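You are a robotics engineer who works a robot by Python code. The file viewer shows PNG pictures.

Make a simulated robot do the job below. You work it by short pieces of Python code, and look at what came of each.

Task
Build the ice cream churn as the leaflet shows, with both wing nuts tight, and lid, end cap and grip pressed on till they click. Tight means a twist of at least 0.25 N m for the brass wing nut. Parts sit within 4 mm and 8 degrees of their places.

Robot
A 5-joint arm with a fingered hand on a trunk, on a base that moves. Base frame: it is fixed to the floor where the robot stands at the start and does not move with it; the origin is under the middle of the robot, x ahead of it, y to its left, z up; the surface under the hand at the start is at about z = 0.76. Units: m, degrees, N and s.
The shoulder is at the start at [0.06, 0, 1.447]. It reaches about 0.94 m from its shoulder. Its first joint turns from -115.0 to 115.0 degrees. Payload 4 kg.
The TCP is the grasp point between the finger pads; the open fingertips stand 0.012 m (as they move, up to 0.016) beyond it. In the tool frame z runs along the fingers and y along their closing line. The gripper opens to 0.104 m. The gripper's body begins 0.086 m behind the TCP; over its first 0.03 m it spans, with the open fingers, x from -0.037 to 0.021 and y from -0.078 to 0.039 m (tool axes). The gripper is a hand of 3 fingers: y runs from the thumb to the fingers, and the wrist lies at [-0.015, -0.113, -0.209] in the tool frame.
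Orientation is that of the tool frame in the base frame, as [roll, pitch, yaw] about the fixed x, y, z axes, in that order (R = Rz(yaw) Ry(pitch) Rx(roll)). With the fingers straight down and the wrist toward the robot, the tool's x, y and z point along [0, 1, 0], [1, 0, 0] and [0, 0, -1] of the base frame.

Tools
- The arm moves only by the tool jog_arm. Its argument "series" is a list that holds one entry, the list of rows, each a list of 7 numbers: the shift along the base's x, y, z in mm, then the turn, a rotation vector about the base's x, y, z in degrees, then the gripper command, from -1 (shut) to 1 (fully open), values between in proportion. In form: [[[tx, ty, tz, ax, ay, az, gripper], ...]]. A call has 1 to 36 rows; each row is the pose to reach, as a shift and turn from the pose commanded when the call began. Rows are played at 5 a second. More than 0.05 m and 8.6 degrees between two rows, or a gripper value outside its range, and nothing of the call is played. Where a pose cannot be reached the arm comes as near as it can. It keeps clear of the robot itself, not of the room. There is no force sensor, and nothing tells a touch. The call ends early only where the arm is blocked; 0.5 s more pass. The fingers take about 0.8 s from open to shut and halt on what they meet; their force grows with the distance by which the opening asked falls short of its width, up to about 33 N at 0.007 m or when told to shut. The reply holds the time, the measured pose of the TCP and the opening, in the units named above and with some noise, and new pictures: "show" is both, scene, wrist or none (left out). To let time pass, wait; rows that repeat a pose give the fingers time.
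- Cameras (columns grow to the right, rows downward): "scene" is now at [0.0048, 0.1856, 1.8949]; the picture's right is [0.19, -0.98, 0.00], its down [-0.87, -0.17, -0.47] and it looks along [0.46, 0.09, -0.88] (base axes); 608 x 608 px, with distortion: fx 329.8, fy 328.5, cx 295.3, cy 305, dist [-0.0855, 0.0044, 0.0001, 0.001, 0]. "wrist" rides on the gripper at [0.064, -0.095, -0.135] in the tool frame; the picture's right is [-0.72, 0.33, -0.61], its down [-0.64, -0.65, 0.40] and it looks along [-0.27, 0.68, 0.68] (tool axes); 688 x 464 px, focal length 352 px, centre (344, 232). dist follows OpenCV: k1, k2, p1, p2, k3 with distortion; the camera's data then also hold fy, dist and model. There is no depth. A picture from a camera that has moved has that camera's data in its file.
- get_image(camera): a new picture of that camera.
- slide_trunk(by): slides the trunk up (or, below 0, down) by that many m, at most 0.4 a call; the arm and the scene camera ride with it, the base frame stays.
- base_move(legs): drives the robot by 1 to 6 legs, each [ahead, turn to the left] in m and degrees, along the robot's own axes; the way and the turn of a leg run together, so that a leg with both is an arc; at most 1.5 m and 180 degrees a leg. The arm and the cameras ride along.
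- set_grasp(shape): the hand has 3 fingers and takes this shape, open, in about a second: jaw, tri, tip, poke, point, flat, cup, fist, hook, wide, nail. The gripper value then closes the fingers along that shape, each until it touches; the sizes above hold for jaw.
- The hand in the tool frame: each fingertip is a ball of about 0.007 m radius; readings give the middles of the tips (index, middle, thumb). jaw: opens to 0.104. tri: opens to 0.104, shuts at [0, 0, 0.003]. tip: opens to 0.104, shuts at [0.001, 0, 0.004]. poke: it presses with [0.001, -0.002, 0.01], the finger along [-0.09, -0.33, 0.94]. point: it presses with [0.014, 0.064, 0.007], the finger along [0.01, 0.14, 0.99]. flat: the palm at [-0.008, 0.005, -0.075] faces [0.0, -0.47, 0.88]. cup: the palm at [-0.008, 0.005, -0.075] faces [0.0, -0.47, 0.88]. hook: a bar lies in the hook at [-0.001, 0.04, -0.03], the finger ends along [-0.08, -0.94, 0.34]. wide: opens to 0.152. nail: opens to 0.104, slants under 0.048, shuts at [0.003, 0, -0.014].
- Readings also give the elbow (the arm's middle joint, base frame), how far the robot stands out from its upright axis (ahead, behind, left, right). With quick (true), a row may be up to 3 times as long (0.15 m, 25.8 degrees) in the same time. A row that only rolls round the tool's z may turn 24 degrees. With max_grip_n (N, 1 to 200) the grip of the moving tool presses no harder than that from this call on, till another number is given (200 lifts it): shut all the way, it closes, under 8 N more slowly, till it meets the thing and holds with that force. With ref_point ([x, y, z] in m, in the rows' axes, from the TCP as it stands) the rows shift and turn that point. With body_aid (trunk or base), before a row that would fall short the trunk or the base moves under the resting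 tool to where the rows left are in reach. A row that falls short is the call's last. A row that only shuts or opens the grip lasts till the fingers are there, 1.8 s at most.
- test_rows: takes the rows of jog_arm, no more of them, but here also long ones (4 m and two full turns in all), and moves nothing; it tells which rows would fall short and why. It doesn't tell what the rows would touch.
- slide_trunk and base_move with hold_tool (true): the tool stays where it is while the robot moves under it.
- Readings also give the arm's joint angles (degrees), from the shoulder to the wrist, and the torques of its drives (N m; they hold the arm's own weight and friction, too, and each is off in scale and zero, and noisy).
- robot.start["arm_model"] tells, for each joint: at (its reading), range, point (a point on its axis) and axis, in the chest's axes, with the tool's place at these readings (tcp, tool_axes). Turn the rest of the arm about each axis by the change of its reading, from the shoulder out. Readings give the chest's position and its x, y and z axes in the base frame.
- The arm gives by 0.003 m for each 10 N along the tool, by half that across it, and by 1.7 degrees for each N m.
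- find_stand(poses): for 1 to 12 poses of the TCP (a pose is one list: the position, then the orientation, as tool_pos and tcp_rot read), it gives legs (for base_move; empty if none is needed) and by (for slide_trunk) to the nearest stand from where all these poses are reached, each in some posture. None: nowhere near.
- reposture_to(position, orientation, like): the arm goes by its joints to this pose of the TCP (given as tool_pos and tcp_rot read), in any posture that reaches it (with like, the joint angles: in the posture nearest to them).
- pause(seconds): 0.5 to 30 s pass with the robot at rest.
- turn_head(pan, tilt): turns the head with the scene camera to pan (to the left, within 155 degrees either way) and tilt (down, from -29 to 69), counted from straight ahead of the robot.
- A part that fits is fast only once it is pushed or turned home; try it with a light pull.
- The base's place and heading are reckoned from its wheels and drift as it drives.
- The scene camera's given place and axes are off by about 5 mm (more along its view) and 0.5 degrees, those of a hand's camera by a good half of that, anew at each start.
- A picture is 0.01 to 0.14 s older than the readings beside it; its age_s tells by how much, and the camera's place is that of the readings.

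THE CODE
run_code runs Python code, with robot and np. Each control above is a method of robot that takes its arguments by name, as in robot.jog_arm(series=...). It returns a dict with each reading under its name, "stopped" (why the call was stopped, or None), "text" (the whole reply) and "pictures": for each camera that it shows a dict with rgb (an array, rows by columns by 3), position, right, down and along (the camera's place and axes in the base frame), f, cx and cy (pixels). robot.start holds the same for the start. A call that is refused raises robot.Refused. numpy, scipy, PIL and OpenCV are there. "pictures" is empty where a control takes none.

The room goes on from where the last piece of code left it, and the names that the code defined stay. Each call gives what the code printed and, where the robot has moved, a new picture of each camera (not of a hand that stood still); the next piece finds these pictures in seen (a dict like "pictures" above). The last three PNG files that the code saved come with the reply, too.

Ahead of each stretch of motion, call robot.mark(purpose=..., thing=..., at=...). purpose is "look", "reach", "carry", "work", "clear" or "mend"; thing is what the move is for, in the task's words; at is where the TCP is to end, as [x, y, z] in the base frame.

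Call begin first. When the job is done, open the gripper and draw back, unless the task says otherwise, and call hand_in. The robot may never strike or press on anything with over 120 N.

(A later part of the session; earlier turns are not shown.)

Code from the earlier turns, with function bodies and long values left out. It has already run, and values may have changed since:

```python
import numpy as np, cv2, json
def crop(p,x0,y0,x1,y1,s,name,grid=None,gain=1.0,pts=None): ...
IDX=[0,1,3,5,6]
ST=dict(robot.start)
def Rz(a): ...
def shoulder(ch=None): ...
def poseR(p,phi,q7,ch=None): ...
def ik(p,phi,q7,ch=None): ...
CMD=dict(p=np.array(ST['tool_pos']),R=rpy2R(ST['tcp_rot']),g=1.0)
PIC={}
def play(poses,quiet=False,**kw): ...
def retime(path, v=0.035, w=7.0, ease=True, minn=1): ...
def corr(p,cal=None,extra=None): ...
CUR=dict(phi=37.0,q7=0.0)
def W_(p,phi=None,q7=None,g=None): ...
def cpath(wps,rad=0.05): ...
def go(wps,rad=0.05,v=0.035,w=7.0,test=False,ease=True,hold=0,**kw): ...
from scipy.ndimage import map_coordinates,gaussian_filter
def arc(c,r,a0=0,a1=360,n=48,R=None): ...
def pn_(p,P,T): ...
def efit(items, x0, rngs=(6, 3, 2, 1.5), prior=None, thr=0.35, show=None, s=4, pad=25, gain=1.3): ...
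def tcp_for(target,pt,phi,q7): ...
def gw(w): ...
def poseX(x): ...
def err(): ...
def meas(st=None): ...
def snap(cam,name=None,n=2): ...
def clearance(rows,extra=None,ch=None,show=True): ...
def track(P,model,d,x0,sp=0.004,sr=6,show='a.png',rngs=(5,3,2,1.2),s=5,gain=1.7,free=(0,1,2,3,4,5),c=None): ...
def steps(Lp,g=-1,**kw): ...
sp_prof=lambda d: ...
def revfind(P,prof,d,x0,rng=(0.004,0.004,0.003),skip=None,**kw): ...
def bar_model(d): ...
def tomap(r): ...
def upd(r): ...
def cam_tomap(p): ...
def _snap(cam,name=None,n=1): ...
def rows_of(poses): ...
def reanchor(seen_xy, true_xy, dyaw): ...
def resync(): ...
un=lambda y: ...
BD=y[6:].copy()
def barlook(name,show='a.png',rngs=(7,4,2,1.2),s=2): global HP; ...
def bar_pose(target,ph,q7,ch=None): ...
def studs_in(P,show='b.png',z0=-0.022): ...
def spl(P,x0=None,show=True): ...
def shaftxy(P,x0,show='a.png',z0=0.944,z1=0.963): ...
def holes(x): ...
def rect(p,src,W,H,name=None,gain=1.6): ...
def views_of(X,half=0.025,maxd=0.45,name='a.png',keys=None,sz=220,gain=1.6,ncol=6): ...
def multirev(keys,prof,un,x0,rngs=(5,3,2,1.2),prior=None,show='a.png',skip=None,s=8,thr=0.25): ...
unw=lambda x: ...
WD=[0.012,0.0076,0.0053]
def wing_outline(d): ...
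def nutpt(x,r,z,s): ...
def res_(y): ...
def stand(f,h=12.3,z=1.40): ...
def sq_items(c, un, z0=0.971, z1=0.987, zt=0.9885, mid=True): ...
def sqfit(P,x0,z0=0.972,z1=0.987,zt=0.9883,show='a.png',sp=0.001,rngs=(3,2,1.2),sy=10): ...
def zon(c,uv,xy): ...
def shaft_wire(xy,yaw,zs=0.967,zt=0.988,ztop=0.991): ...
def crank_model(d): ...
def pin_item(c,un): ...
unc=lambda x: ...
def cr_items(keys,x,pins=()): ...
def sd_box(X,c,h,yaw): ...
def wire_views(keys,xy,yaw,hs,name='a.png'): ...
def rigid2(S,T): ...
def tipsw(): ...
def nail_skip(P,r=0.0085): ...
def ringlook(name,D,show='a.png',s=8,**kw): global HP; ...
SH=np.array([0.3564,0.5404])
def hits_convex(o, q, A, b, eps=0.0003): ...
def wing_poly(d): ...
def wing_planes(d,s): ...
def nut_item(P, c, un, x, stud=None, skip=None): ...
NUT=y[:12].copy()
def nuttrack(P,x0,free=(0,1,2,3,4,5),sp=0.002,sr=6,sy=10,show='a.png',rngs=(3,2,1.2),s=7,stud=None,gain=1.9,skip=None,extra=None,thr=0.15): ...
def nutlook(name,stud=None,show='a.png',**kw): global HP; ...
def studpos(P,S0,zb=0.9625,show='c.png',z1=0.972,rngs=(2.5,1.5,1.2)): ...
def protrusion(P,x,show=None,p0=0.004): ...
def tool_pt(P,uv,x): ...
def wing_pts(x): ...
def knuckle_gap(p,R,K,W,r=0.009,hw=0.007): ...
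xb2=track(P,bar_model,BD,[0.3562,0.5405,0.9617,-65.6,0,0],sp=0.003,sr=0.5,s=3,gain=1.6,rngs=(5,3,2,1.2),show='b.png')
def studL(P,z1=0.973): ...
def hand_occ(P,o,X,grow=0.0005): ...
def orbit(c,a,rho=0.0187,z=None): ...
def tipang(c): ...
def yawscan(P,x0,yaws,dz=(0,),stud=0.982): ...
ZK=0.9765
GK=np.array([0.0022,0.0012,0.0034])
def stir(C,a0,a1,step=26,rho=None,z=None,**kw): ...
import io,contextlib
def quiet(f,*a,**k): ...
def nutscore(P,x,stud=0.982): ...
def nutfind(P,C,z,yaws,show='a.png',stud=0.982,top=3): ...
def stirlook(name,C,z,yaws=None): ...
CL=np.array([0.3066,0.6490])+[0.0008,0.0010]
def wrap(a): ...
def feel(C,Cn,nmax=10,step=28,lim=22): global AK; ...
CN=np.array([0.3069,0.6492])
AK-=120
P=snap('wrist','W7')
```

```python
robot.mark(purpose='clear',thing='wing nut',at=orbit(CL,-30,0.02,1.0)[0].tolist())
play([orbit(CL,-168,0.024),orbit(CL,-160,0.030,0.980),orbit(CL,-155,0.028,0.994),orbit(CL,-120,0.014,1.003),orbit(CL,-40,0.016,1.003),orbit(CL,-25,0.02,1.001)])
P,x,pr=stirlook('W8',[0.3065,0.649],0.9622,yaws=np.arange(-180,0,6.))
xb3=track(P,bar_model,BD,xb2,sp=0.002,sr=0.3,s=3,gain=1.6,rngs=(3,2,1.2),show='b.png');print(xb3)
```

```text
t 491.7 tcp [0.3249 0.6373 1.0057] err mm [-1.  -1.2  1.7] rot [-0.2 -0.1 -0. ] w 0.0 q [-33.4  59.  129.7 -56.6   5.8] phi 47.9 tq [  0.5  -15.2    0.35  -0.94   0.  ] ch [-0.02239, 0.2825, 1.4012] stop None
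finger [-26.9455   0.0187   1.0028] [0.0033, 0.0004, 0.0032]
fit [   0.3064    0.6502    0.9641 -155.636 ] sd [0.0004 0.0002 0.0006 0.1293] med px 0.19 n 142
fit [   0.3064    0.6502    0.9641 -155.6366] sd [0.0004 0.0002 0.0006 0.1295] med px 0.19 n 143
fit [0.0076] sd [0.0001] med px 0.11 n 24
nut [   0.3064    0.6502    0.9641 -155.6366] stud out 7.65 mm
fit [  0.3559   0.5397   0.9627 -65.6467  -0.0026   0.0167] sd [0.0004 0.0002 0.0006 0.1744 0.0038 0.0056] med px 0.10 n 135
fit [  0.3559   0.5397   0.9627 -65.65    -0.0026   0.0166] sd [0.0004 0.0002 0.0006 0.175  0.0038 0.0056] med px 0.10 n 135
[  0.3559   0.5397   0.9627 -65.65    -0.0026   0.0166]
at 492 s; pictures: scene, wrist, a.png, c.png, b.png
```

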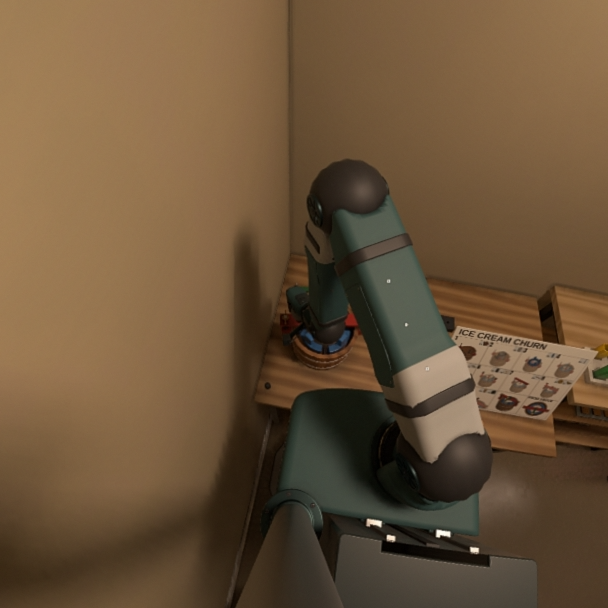

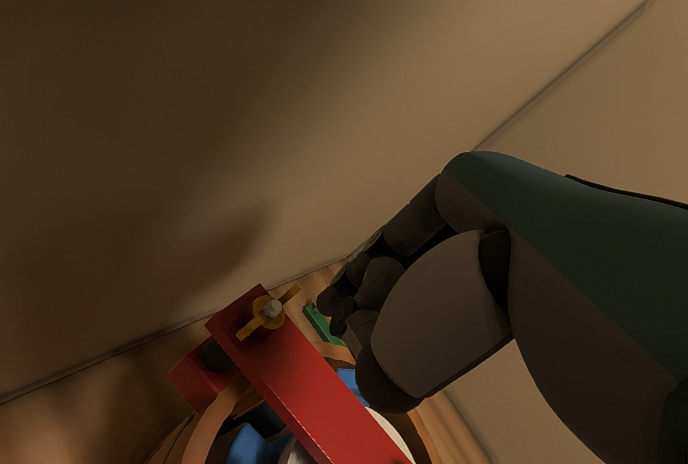

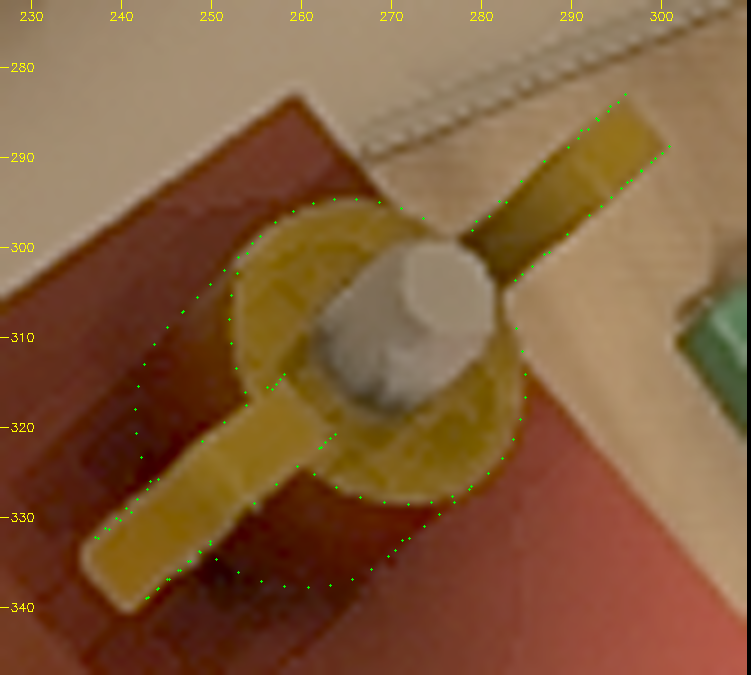

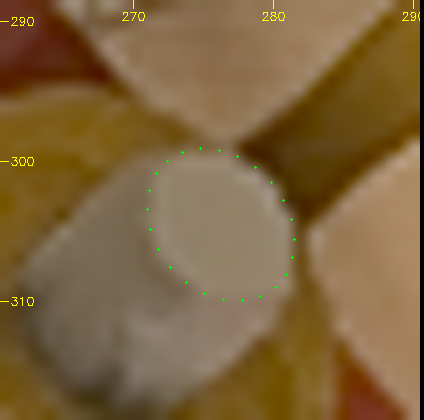

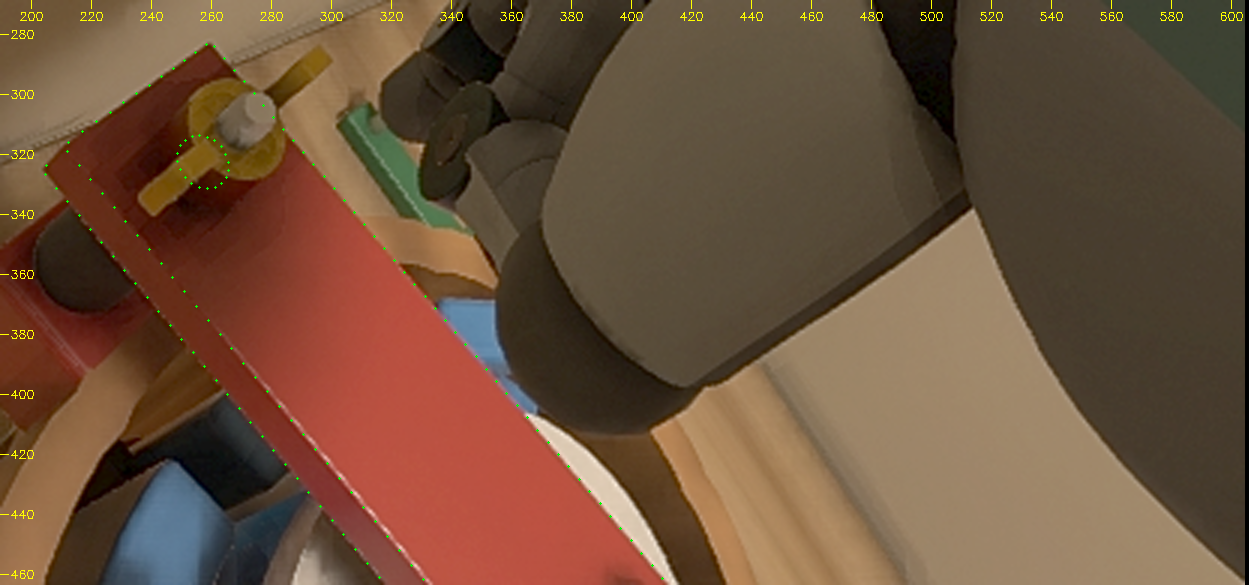

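```python
for k in('R2','R3','R1','Q13','T14','T10'):
    p=PIC[k];c=corr(p);x=quiet(track,p,bar_model,BD,xb2,sp=0.003,sr=0.3,s=3,gain=1.6,rngs=(5,3,2,1.2),show=None);hl=holes(x)[0];zb=hl[2]+BD[2]
    s=quiet(studpos,p,hl[:2]+[0.0003,0.0007],zb=zb,z1=0.978,show=None)
    y=quiet(efit,[(c,lambda y:arc(np.r_[s,y[0]],0.003,n=24))],[zb+0.0205],rngs=(2.5,1.5,1.2),thr=0.08,show='a.png' if k=='R2' else None,s=14,pad=20,gain=1.8)
    print(k,np.round(hl,4),s,'free length %.2f mm'%((y[0]-zb)*1e3))
```

```text
R2 [0.3071 0.6508 0.9525] [0.3069 0.6507] free length 20.42 mm
R3 [0.306  0.6497 0.9539] [0.3054 0.6495] free length 20.28 mm
R1 [0.3066 0.6514 0.9525] [0.3064 0.6514] free length 20.34 mm
Q13 [0.3068 0.6508 0.9527] [0.3064 0.651 ] free length 20.16 mm
T14 [0.3058 0.6488 0.9529] [0.3062 0.6496] free length 20.17 mm
T10 [0.3062 0.6491 0.9521] [0.3066 0.6505] free length 20.22 mm
at 492 s; pictures: a.png
```

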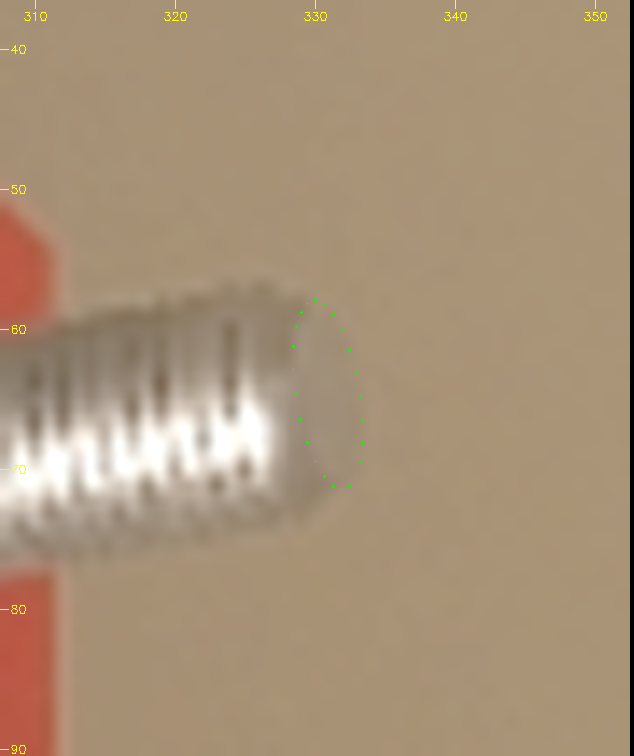

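```python
robot.mark(purpose='work',thing='wing nut',at=orbit(CL,-30)[0].tolist())
CL=np.array([0.3065,0.6497])+[0.0010,0.0012];RHO=0.016
rows=[orbit(CL,25,0.020,1.001),orbit(CL,72,0.0195,0.998),orbit(CL,76,0.019,0.987),orbit(CL,72,0.018),orbit(CL,52)]
b=clearance([(p,R,-1) for p,R,g in rows]);assert b['left wall'][0]>0.008
play(rows);AK=52;CN=np.array([0.3065,0.6497])
print(feel(CL,CN,4,step=26,lim=24))
P,x,pr=stirlook('W9',CN,0.9622,yaws=np.arange(-180,0,6.))
```

```text
{'left wall': (42, 2, 3), 'stud L': (-3, 4, 9), 'tabs': (55, 4, 8), 'bar': (6, 3, 8), 'nut L': (-21, 3, 8)}
t 493.0 tcp [0.3189 0.6614 0.9796] err mm [-0.6 -1.2  0.2] rot [ 0. -0. -0.] w 0.0 q [-36.   63.6 124.3 -55.9   6. ] phi 48.0 tq [  0.56 -16.05   0.86  -0.94  -0.02] ch [-0.02229, 0.2825, 1.4012] stop None
26 finger 28 rho 0.0169 z 0.9766 lag 2 tip [0.0013, 0.001, 0.0031] err [-0.9  0.5 -0.1] tq [  2.17 -14.23   2.36  -0.42  -0.13]
0 finger 7 rho 0.0180 z 0.9764 lag 7 tip [0.0022, 0.0033, 0.0041] err [-0.7 -0.5  0.1] tq [  1.03 -14.7    1.71  -0.42  -0.06]
-26 finger -26 rho 0.0176 z 0.9773 lag 0 tip [0.0011, 0.0, 0.003] err [ 0.6 -0.2  0.7] tq [  0.86 -14.16   2.7   -0.26  -0.09]
-52 finger -53 rho 0.0176 z 0.9776 lag -1 tip [0.0023, -0.001, 0.0027] err [ 1.5 -1.1  0.8] tq [ -1.02 -14.53   3.    -0.39   0.05]
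False
finger [-52.8203   0.0176   0.9776] [0.0023, -0.001, 0.0027]
fit [  0.3081   0.6504   0.9615 -88.045 ] sd [0.0003 0.0002 0.0004 0.3093] med px 0.21 n 115
fit [  0.3081   0.6504   0.9615 -88.0456] sd [0.0003 0.0002 0.0004 0.3097] med px 0.21 n 116
fit [0.0083] sd [0.0001] med px 0.08 n 24
nut [  0.3081   0.6504   0.9615 -88.0456] stud out 8.25 mm
at 496 s; pictures: scene, wrist, a.png, c.png
```

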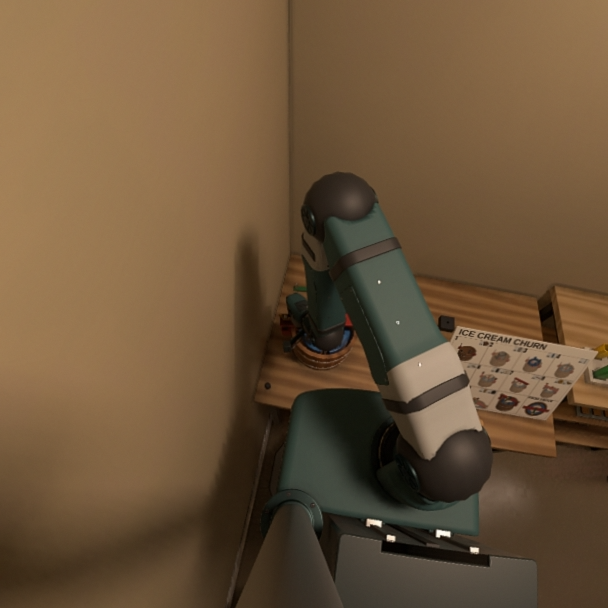

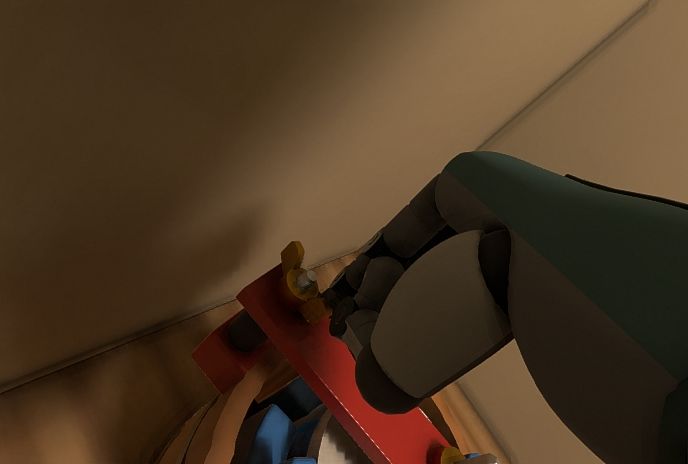

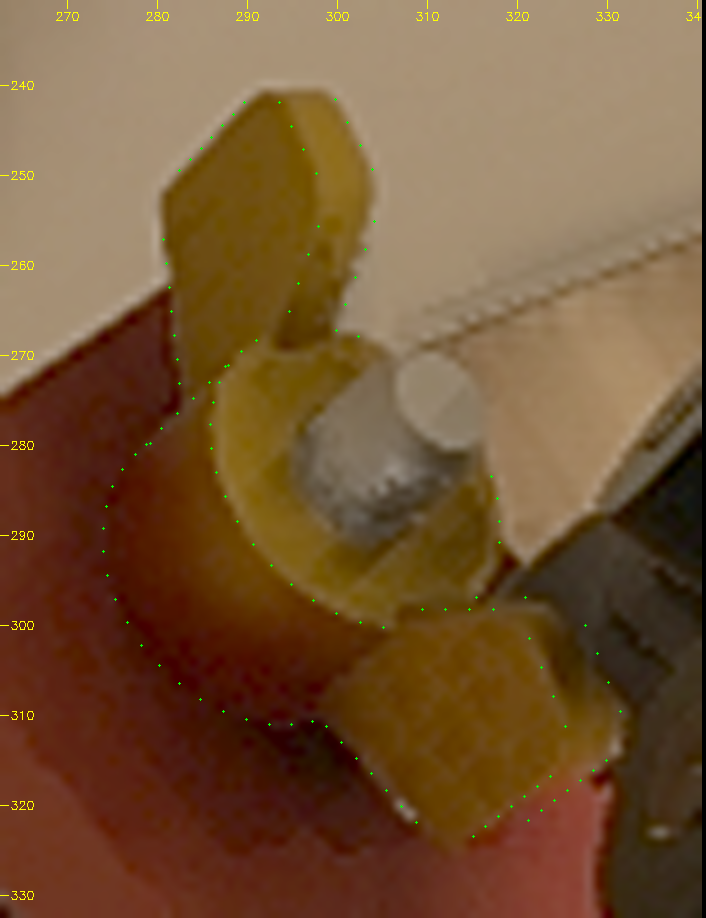

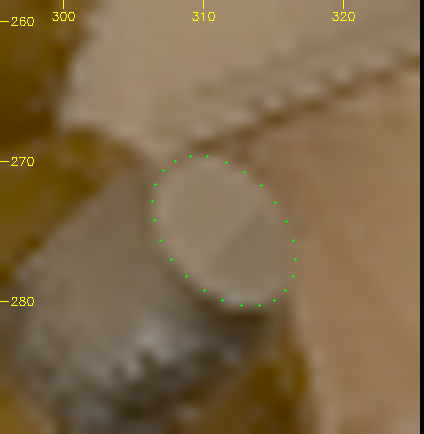

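```python
RHO=0.0168;CL=np.array([0.3070,0.6500])+[0.0010,0.0014];CN=np.array([0.3070,0.6500])
print(feel(CL,CN,4,step=24,lim=20))
P,x,pr=stirlook('W10',CN,0.9618,yaws=np.arange(-180,0,6.))
```

```text
-76 finger -57 rho 0.0164 z 0.9768 lag 19 tip [0.0019, 0.0045, 0.0043] err [ 1.2 -1.   0.6] tq [ -1.22 -13.83   2.56  -0.35   0.06]
-100 finger -73 rho 0.0156 z 0.9762 lag 27 tip [0.0006, 0.0051, 0.005] err [ 2.4 -1.6  0.7] tq [ -2.78 -13.34   2.94  -0.18   0.07]
True
finger [-73.1114   0.0156   0.9762] [0.0006, 0.0051, 0.005]
fit [   0.3074    0.6497    0.962  -110.5183] sd [0.0004 0.0002 0.0004 0.2298] med px 0.15 n 106
fit [   0.3074    0.6497    0.962  -110.5193] sd [0.0004 0.0002 0.0004 0.2298] med px 0.15 n 106
fit [0.0084] sd [0.0001] med px 0.09 n 24
nut [   0.3074    0.6497    0.962  -110.5193] stud out 8.40 mm
at 497 s; pictures: scene, wrist, a.png, c.png
```

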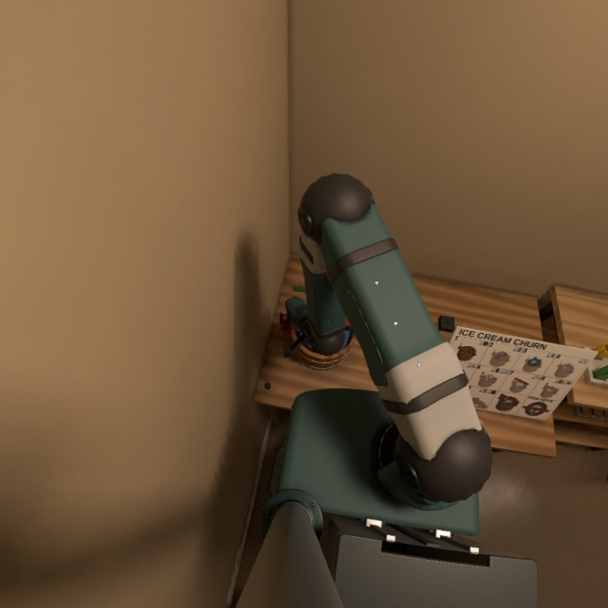

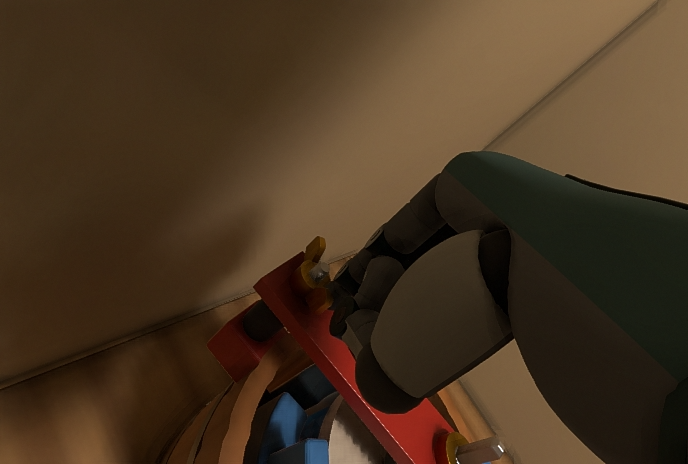

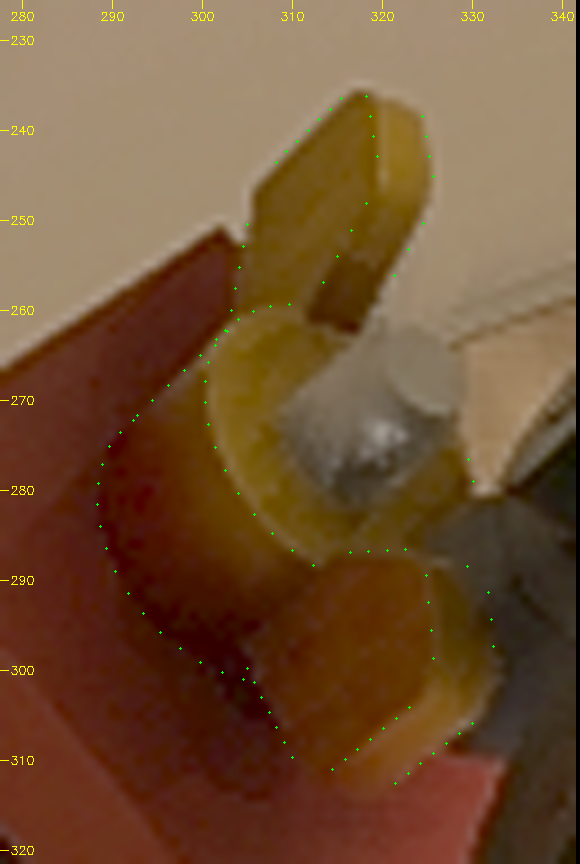

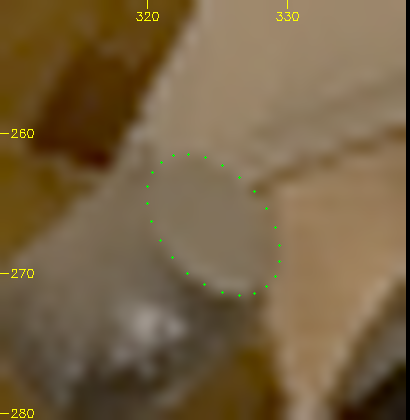

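```python
RHO=0.0175
print(feel(CL,CN,1,step=22,lim=20))
P,x,pr=stirlook('W11',CN,0.9618,yaws=np.arange(-160,-100,5.))
```

```text
-122 finger -100 rho 0.0146 z 0.9781 lag 22 tip [0.0019, 0.004, 0.0038] err [ 3.5 -2.7  1.4] tq [ -5.25 -14.02   3.19  -0.15   0.38]
True
finger [-99.9014   0.0146   0.9781] [0.0019, 0.004, 0.0038]
fit [   0.3067    0.6499    0.9621 -126.7322] sd [0.0005 0.0003 0.0005 0.1824] med px 0.13 n 100
fit [   0.3067    0.6499    0.9621 -126.732 ] sd [0.0005 0.0003 0.0005 0.1824] med px 0.13 n 100
fit [0.0084] sd [0.0001] med px 0.11 n 24
nut [   0.3067    0.6499    0.9621 -126.732 ] stud out 8.39 mm
at 498 s; pictures: scene, wrist, a.png, c.png
```

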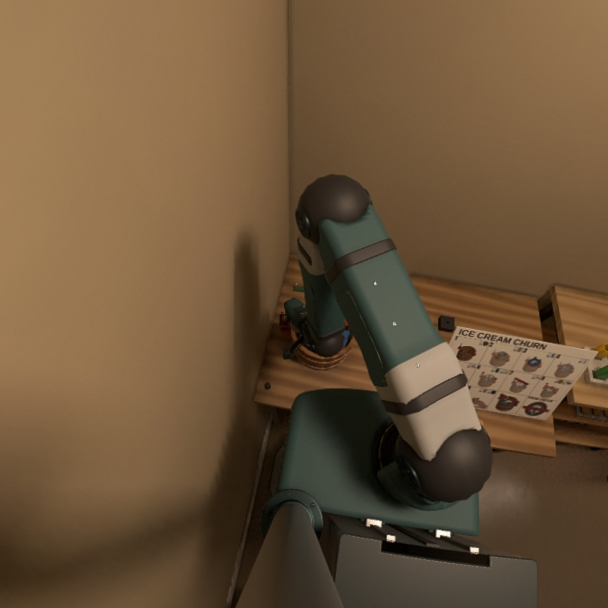

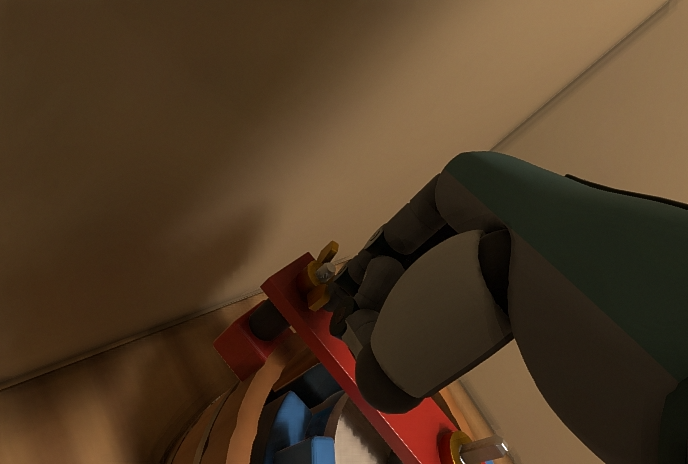

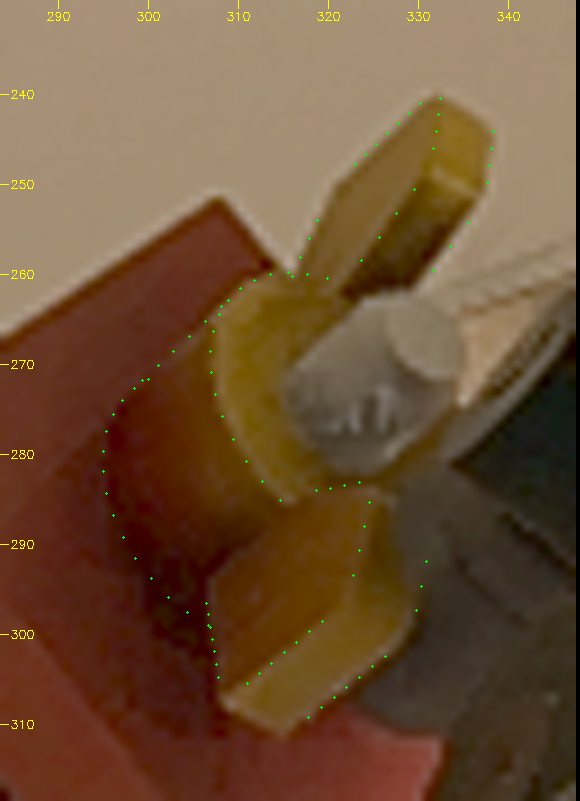

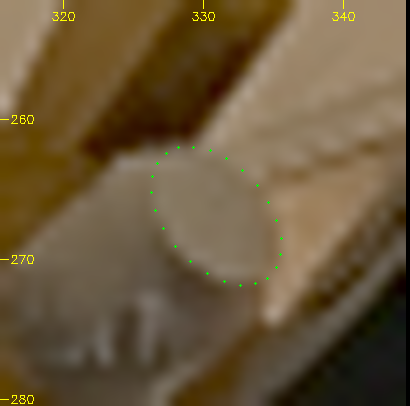

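```python
def wingstate(C,thw):
    p_,R_=meas();t=p_+R_@np.array(ST['fingertips'][0]);e=np.array([np.cos(np.radians(thw)),np.sin(np.radians(thw))]);n=np.array([e[1],-e[0]]);v=t[:2]-C[:2]
    print('along %.4f behind %.4f z %.4f'%(v@e,-v@n,t[2]),'tip',ST['fingertips'][0]);return v@e,-v@n,t[2]
def tqavg(n=5):
    T=[]
    for i in range(n): r=robot.get_image(camera='wrist');T.append(np.array(r['joint torques'])[IDX] if 'joint torques' in r else np.array(ST['joint torques'])[IDX])
    return np.mean(T,0),np.std(T,0)
print(tqavg());THW=x[3];CN=np.array([0.3068,0.6499]);wingstate(CN,THW)
e=np.r_[np.cos(np.radians(THW)),np.sin(np.radians(THW)),0];n=np.array([e[1],-e[0],0])
p0=CMD['p'].copy();steps([p0-0.005*n-[0,0,0.0005],p0-0.007*n+0.001*e-[0,0,0.001]],g=1.0);wingstate(CN,THW);print(tqavg())
```

```text
(array([ -5.25, -14.02,   3.19,  -0.15,   0.38]), array([0., 0., 0., 0., 0.]))
along 0.0128 behind 0.0067 z 0.9781 tip [0.0019, 0.004, 0.0038]
t 499.1 tcp [0.3032 0.6257 0.9797] err mm [-1.  -2.9  1.3] rot [ 0.1 -0.4 -0.1] w 0.0 q [-34.7  64.4 129.9 -62.6   5.8] phi 48.3 tq [  0.53 -14.92   1.41  -0.97   0.02] ch [-0.0221, 0.2806, 1.4013] stop None
along 0.0210 behind 0.0089 z 0.9769 tip [0.0025, -0.0004, 0.003]
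(array([  0.53, -14.92,   1.41,  -0.97,   0.02]), array([0., 0., 0., 0., 0.]))
at 499 s; pictures: scene, wrist
```

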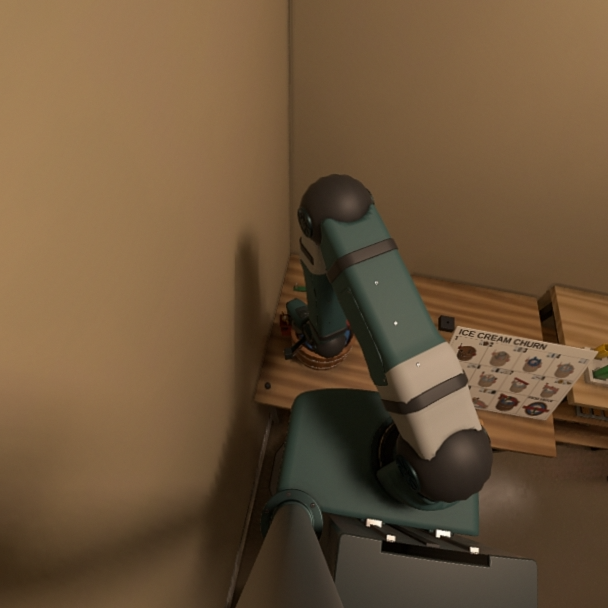

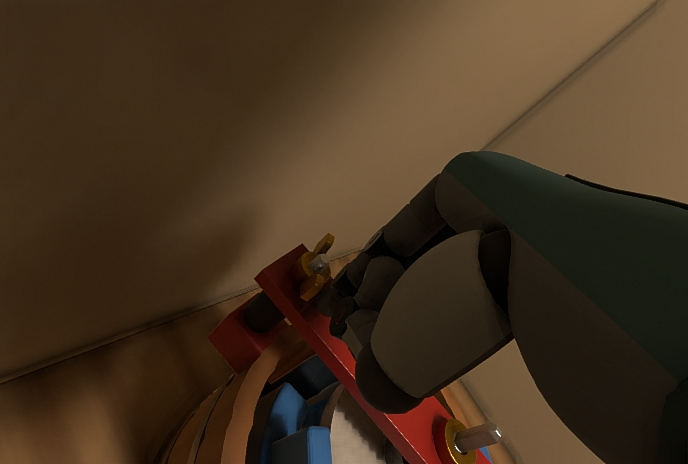

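```python
def pushlook(name,C,thw):
    P=snap('wrist',name);x,pr=quiet(nutfind,P,C,0.9618,np.arange(thw-24,thw+7,4.));tq=np.array(ST['joint torques'])[IDX];print('nut',np.round(x[:3],4),'angle %.1f'%x[3],'out %.2f'%(pr*1e3),'tq',tq,'err',np.round(err()*1e3,1));wingstate(x,x[3]);return x
x=pushlook('W12',CN,THW)
p0=CMD['p']-0.0045*e
steps([p0,p0+0.003*n-0.0003*e,p0+0.006*n-0.0008*e],g=1.0,quiet=True);x=pushlook('W13',CN,x[3])
```

```text
nut [0.3044 0.6501 0.9627] angle -130.5 out 8.35 tq [  0.53 -14.92   1.41  -0.97   0.02] err [-1.  -2.9  1.3]
along 0.0189 behind 0.0122 z 0.9769 tip [0.0025, -0.0004, 0.003]
nut [0.3053 0.6504 0.9614] angle -130.3 out 8.72 tq [ -1.8  -16.18   0.4   -1.14   0.18] err [ 1.5 -3.4  1.4]
along 0.0137 behind 0.0076 z 0.9770 tip [0.0025, -0.0004, 0.003]
at 500 s; pictures: scene, wrist, a.png, c.png
```

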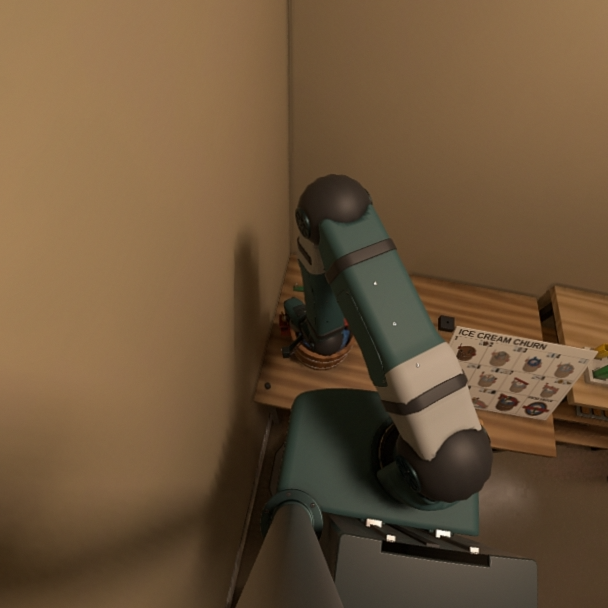

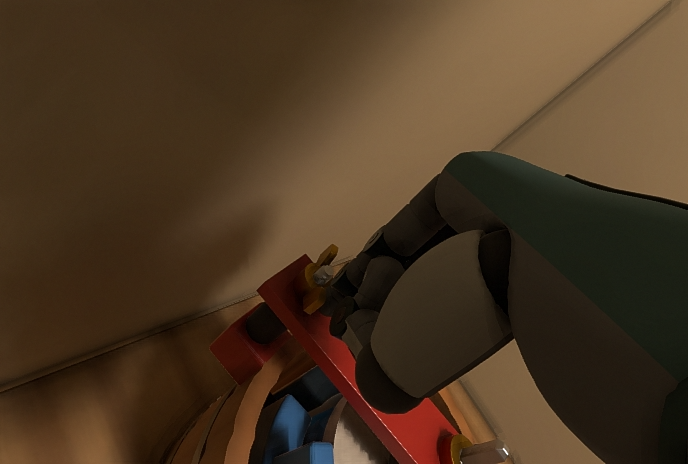

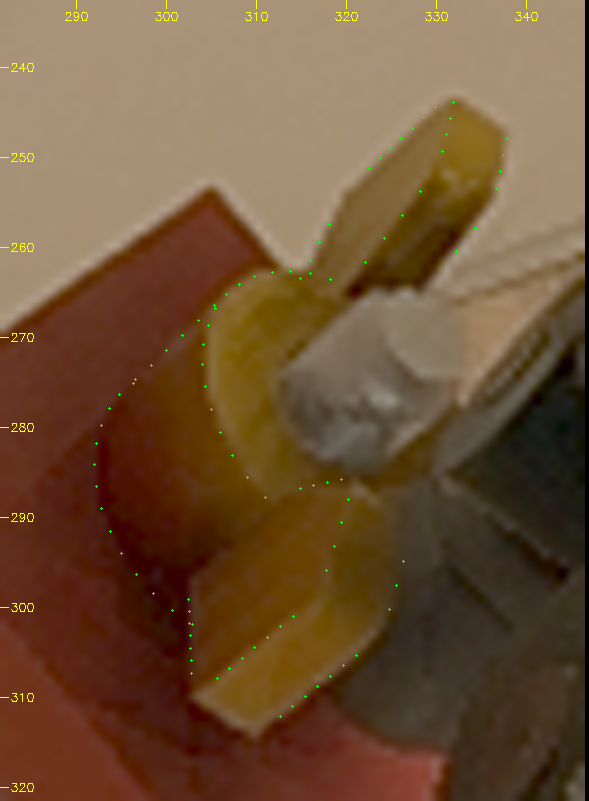

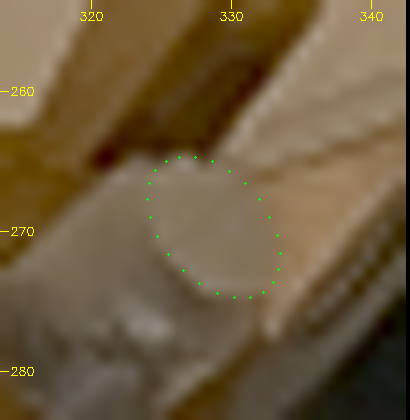

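```python
THW=x[3];e=np.r_[np.cos(np.radians(THW)),np.sin(np.radians(THW)),0];n=np.array([e[1],-e[0],0])
p0=CMD['p']+0.0028*e
steps([p0-0.001*n,p0+0.0015*n-0.0003*e,p0+0.004*n-0.0008*e],g=1.0,quiet=True);x=pushlook('W14',x,x[3])
```

```text
nut [0.3046 0.6507 0.9622] angle -130.8 out 8.56 tq [ -4.03 -15.56   0.57  -1.19   0.35] err [ 2.9 -4.7  2.3]
along 0.0119 behind 0.0068 z 0.9774 tip [0.0022, 0.0031, 0.0042]
at 501 s; pictures: scene, wrist, a.png, c.png
```

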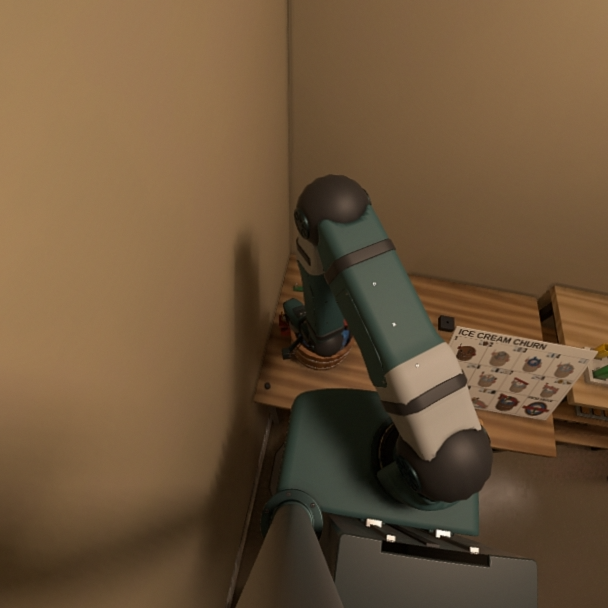

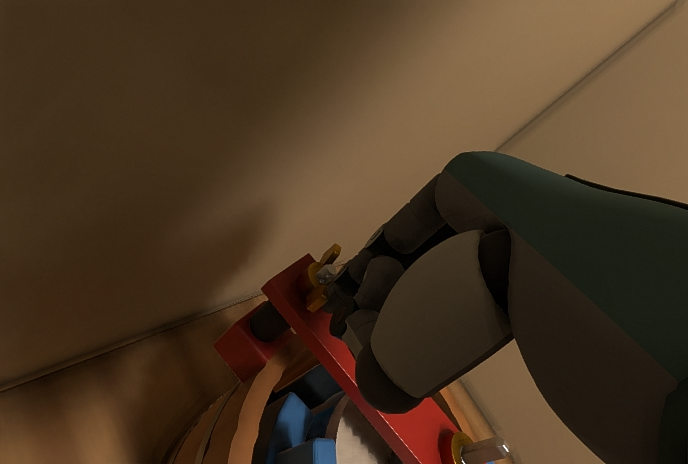

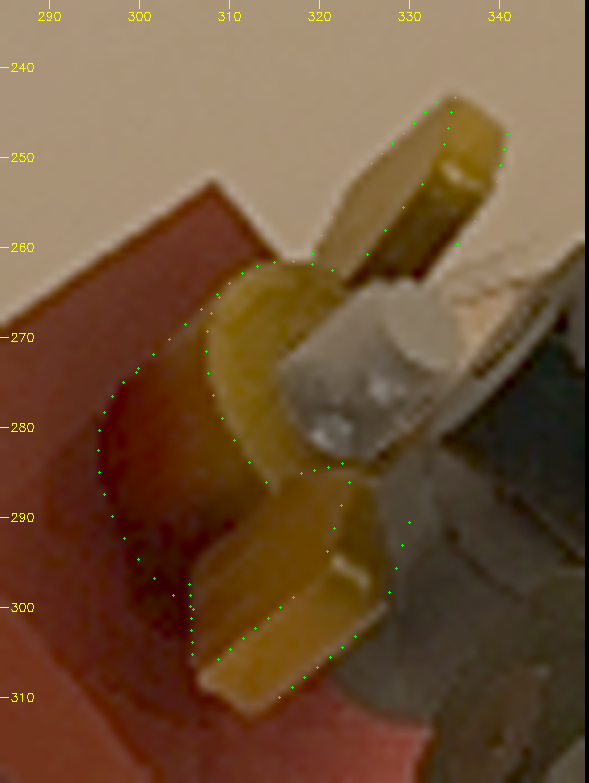

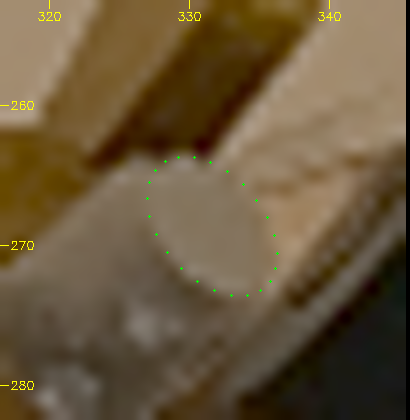

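```python
NL=x.copy();NL[:2]=[0.3060,0.6503]
robot.mark(purpose='clear',thing='wing nut',at=(CMD['p']+[0.008,-0.008,0.035]).tolist())
p0=CMD['p'].copy();steps([p0-0.006*n,p0-0.011*n+[0,0,0.002]],g=1.0,quiet=True)
PHK,Q7K=46,6;CR=np.array([0.4055,0.4315]);a0=58+62
o=orbit(CR,a0,0.020,1.003)
robot.mark(purpose='reach',thing='wing nut',at=o[0].tolist())
wps=[W_(CMD['p']+[0.002,-0.002,0.035],CUR['phi'],CUR['q7'],1.0),W_([0.37,0.55,1.03],PHK,Q7K),W_(o[0]+[0,0.005,0.015]),W_(o[0])]
path,end=cpath(wps,0.025);rows=retime(path,0.03,7);clearance([(p,R,-1) for p,R,g in rows]);print(ik(o[0],PHK,Q7K),[ik(orbit(CR,a)[0],PHK,Q7K)[2] for a in(0,90,180,270)])
go(wps,rad=0.025,v=0.03)
P=snap('wrist','X1');xb3=track(P,bar_model,BD,xb2,sp=0.002,sr=0.3,s=3,gain=1.6,rngs=(5,3,2,1.2),show=None);print(xb3)
xw=revfind(P,sp_prof,WD,[*SH,0.9696],rng=(0.003,0.003,0.002),free=(0,1,2),show=None,skip=lambda q,X,c:np.hypot(q[:,0],q[:,1])<0.007);print(xw)
```

```text
{'stud R': (18, 9, 0), 'stud L': (8, 0, 0), 'shaft': (22, 4, 8), 'tabs': (48, 0, 8), 'bar': (18, 0, 8), 'washer': (46, 4, 8), 'nut R': (6, 9, 8), 'nut L': (-6, 0, 0)}
[ -6.0504  58.9654 138.1828 -63.1482   6.    ] [np.float64(132.0181593376654), np.float64(133.5287965334496), np.float64(136.7888760051094), np.float64(135.28038776532856)]
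t 504.4 tcp [0.3951 0.4445 1.0063] err mm [ 0.6 -1.5  0.3] rot [-0.   0.1 -0.2] w 0.0 q [ -5.8  59.  138.2 -63.1   5.9] phi 45.9 tq [  0.52 -14.59   1.44  -0.93   0.  ] ch [-0.02149, 0.2821, 1.4006] stop None
fit [  0.356    0.5399   0.9625 -64.5487  -0.0017   0.0173] sd [0.0002 0.0002 0.0004 0.1285 0.0029 0.0043] med px 0.14 n 224
fit [  0.356    0.5399   0.9625 -64.5784  -0.0026   0.017 ] sd [0.0002 0.0002 0.0004 0.1303 0.0031 0.0043] med px 0.14 n 221
[  0.356    0.5399   0.9625 -64.5784  -0.0026   0.017 ]
fit [0.3561 0.5426 0.9699] sd [0.0002 0.0002 0.0005] med px 0.14 n 86
fit [0.3561 0.5426 0.9699] sd [0.0002 0.0002 0.0005] med px 0.14 n 86
[0.3561 0.5426 0.9699 0.     0.     0.    ]
at 504 s; pictures: scene, wrist
```

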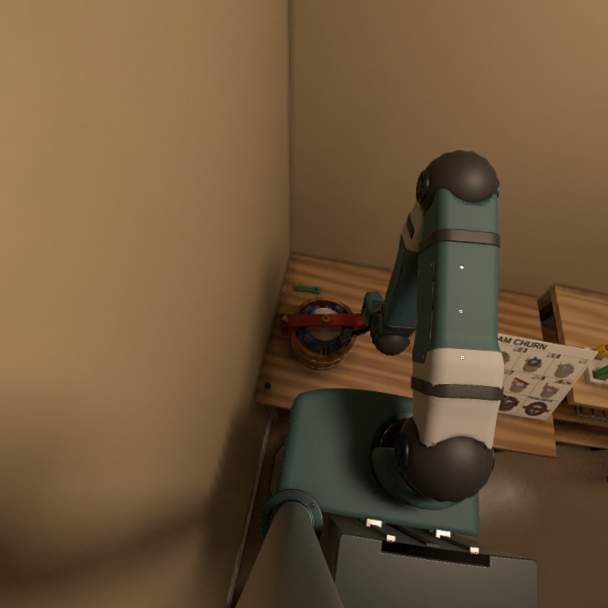

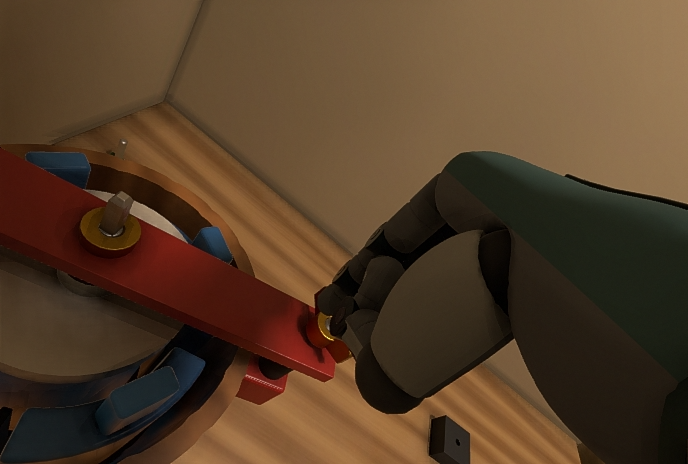

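```python
x,pr=nutfind(P,[0.4075,0.4328],0.9667,np.arange(50,68,4.))
def orbit(c,a,rho=None,z=None):
    az=np.degrees(np.arctan2(*(np.r_[c[:2],0]-shoulder())[[1,0]]))-3;b=np.radians(a-az);k=(rho or RHO)/RHO
    v=Rz(az)@[k*0.0155*np.cos(b)+0.0012,k*0.0176*np.sin(b),0]
    p=tcp_for([c[0]+v[0],c[1]+v[1],z or ZK],GK,PHK,Q7K);return (p,poseR(p,PHK,Q7K)[0],1.0)
GK=np.array([0.0024,0.0003,0.0032]);RHO=0.0168
CR=x[:2].copy() if np.linalg.norm(x[:2]-[0.4075,0.4328])<0.002 else np.array([0.4075,0.4328]);print(CR)
```

```text
fit [ 0.408   0.4339  0.9663 56.9502] sd [0.0007 0.0002 0.0008 0.5073] med px 0.15 n 66
fit [ 0.408   0.4339  0.9663 56.9506] sd [0.0007 0.0002 0.0008 0.5073] med px 0.15 n 66
fit [0.0022] sd [0.0002] med px 0.67 n 24
nut [ 0.408   0.4339  0.9663 56.9506] stud out 2.19 mm
[0.408  0.4339]
at 504 s; pictures: a.png, c.png
```

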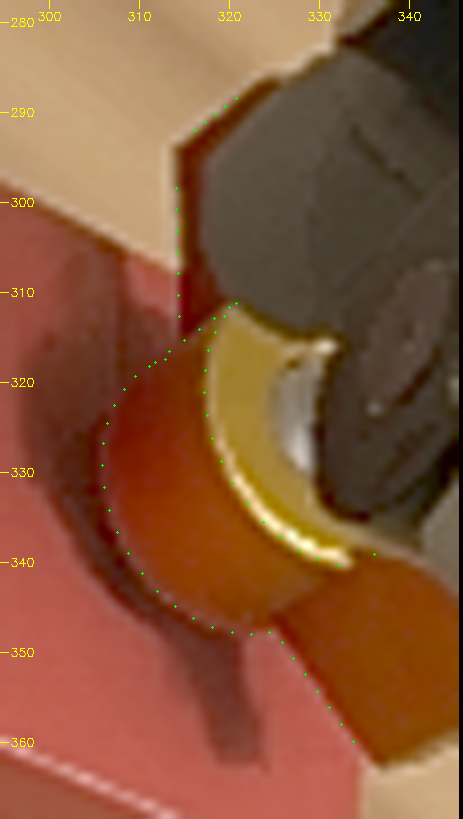

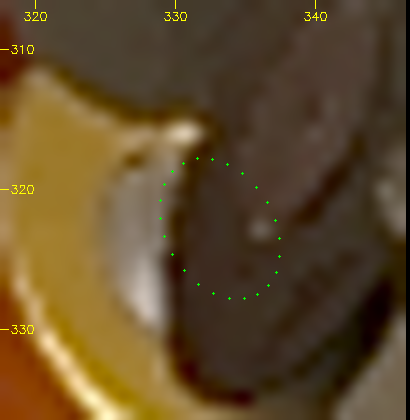

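```python
CR=np.array([0.4078,0.4336]);CRc=CR+[0.0,0.0004]
robot.mark(purpose='work',thing='wing nut',at=orbit(CRc,-60)[0].tolist())
rows=[orbit(CRc,120,0.0195,0.993),orbit(CRc,118,0.019,0.982),orbit(CRc,110,0.0178)]+[orbit(CRc,a) for a in np.linspace(110,-780,34)[1:]]
clearance([(p,R,-1) for p,R,g in rows]);print(len(rows))
play(rows);AK=-780;CUR['phi'],CUR['q7']=PHK,Q7K
P,x,pr=stirlook('X2',CR,0.9640,yaws=np.arange(-130,-60,5.))
```

```text
{'tub': (57, 2, 8), 'stud R': (-6, 26, 0), 'tabs': (39, 2, 8), 'lid': (57, 2, 8), 'bar': (6, 2, 8), 'nut R': (-19, 32, 8)}
36
t 512.1 tcp [0.4175 0.4147 0.9803] err mm [ 0.5 -1.5  0.9] rot [-0.1  0.1 -0.1] w 0.0 q [ -0.8  63.6 133.4 -63.    5.9] phi 46.0 tq [  1.32 -13.75   2.91  -0.35  -0.09] ch [-0.02119, 0.2823, 1.4006] stop None
finger [-42.7149   0.0243   0.9762] [0.0006, 0.0077, 0.0054]
fit [  0.411    0.432    0.9646 -70.1843] sd [0.0004 0.0001 0.0004 0.2762] med px 0.15 n 108
fit [  0.411    0.432    0.9646 -70.1843] sd [0.0004 0.0001 0.0004 0.2762] med px 0.15 n 108
fit [0.0056] sd [0.0001] med px 0.27 n 24
nut [  0.411    0.432    0.9646 -70.1843] stud out 5.60 mm
at 512 s; pictures: scene, wrist, a.png, c.png
```

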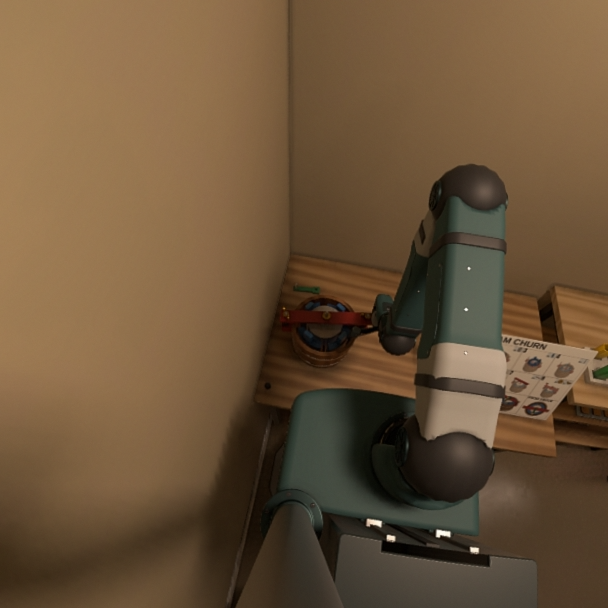

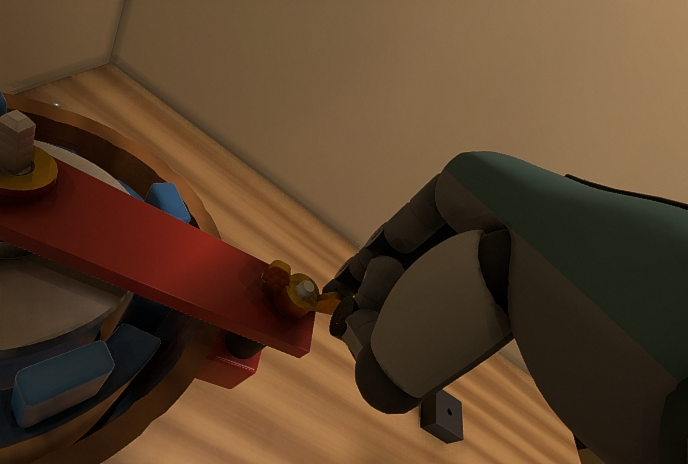

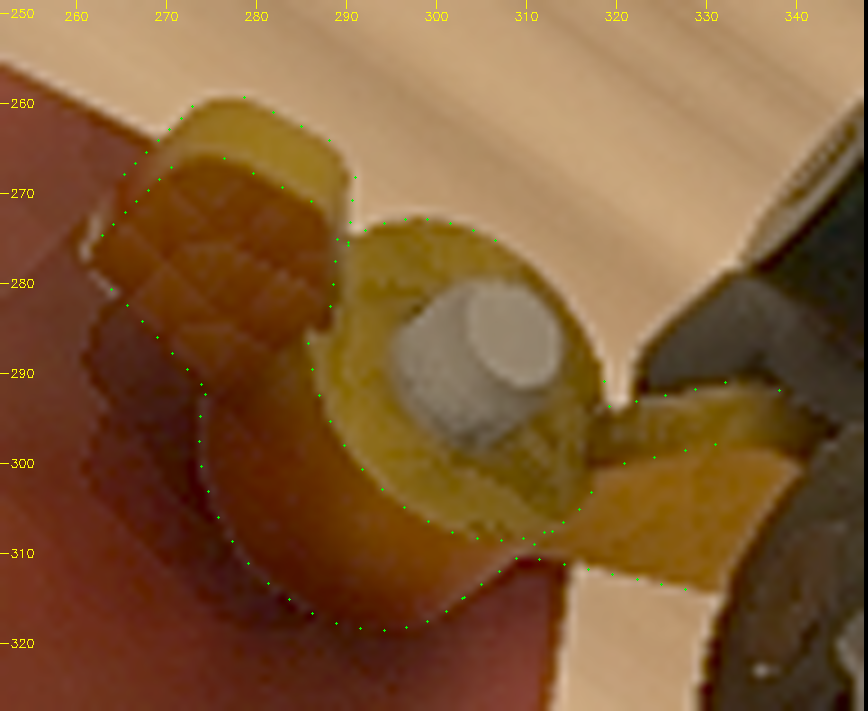

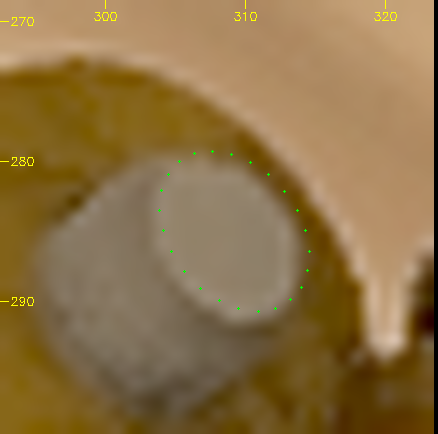

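```python
def orbit(c,a,rho=None,z=None,ph=None):
    az=np.degrees(np.arctan2(*(np.r_[c[:2],0]-shoulder())[[1,0]]))-3;b=np.radians(a-az);k=(rho or RHO)/RHO;ph=ph or PHK
    v=Rz(az)@[k*0.0145*np.cos(b)+0.0048*np.sin(b)+0.0005,k*0.0176*np.sin(b),0]
    p=tcp_for([c[0]+v[0],c[1]+v[1],z or ZK],GK,ph,Q7K);return (p,poseR(p,ph,Q7K)[0],1.0)
CR=np.array([0.4108,0.4322]);CRc=CR+[0.0,0.0005];ZK=0.9775;PHK=53
A_=np.linspace(AK,AK-360,16)[1:];rows=[orbit(CRc,a,ph=min(53,46+2.4*(i+1))) for i,a in enumerate(A_)];print([ik(r[0],53,6)[2].round() for r in rows[::3]])
play(rows);AK-=360;CUR['phi']=PHK
P,x,pr=stirlook('X3',CR,0.9635,yaws=np.arange(-130,-60,5.))
```

```text
[np.float64(135.0), np.float64(136.0), np.float64(134.0), np.float64(132.0), np.float64(133.0)]
t 515.6 tcp [0.4147 0.4119 0.9813] err mm [ 0.4 -1.3  1. ] rot [-0.1  0.1 -0.1] w 0.0 q [ -0.4  68.3 134.3 -75.5   5.9] phi 52.9 tq [  1.   -14.15   3.37  -0.62  -0.04] ch [-0.02099, 0.2821, 1.4006] stop None
finger [-56.9978   0.0214   0.9781] [0.0006, 0.0069, 0.0053]
fit [  0.4108   0.4326   0.9639 -82.6679] sd [0.0003 0.     0.0003 0.3253] med px 0.16 n 118
fit [  0.4108   0.4326   0.9639 -82.6676] sd [0.0003 0.     0.0003 0.3253] med px 0.16 n 118
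fit [0.0062] sd [0.0001] med px 0.09 n 24
nut [  0.4108   0.4326   0.9639 -82.6676] stud out 6.22 mm
at 516 s; pictures: scene, wrist, a.png, c.png
```

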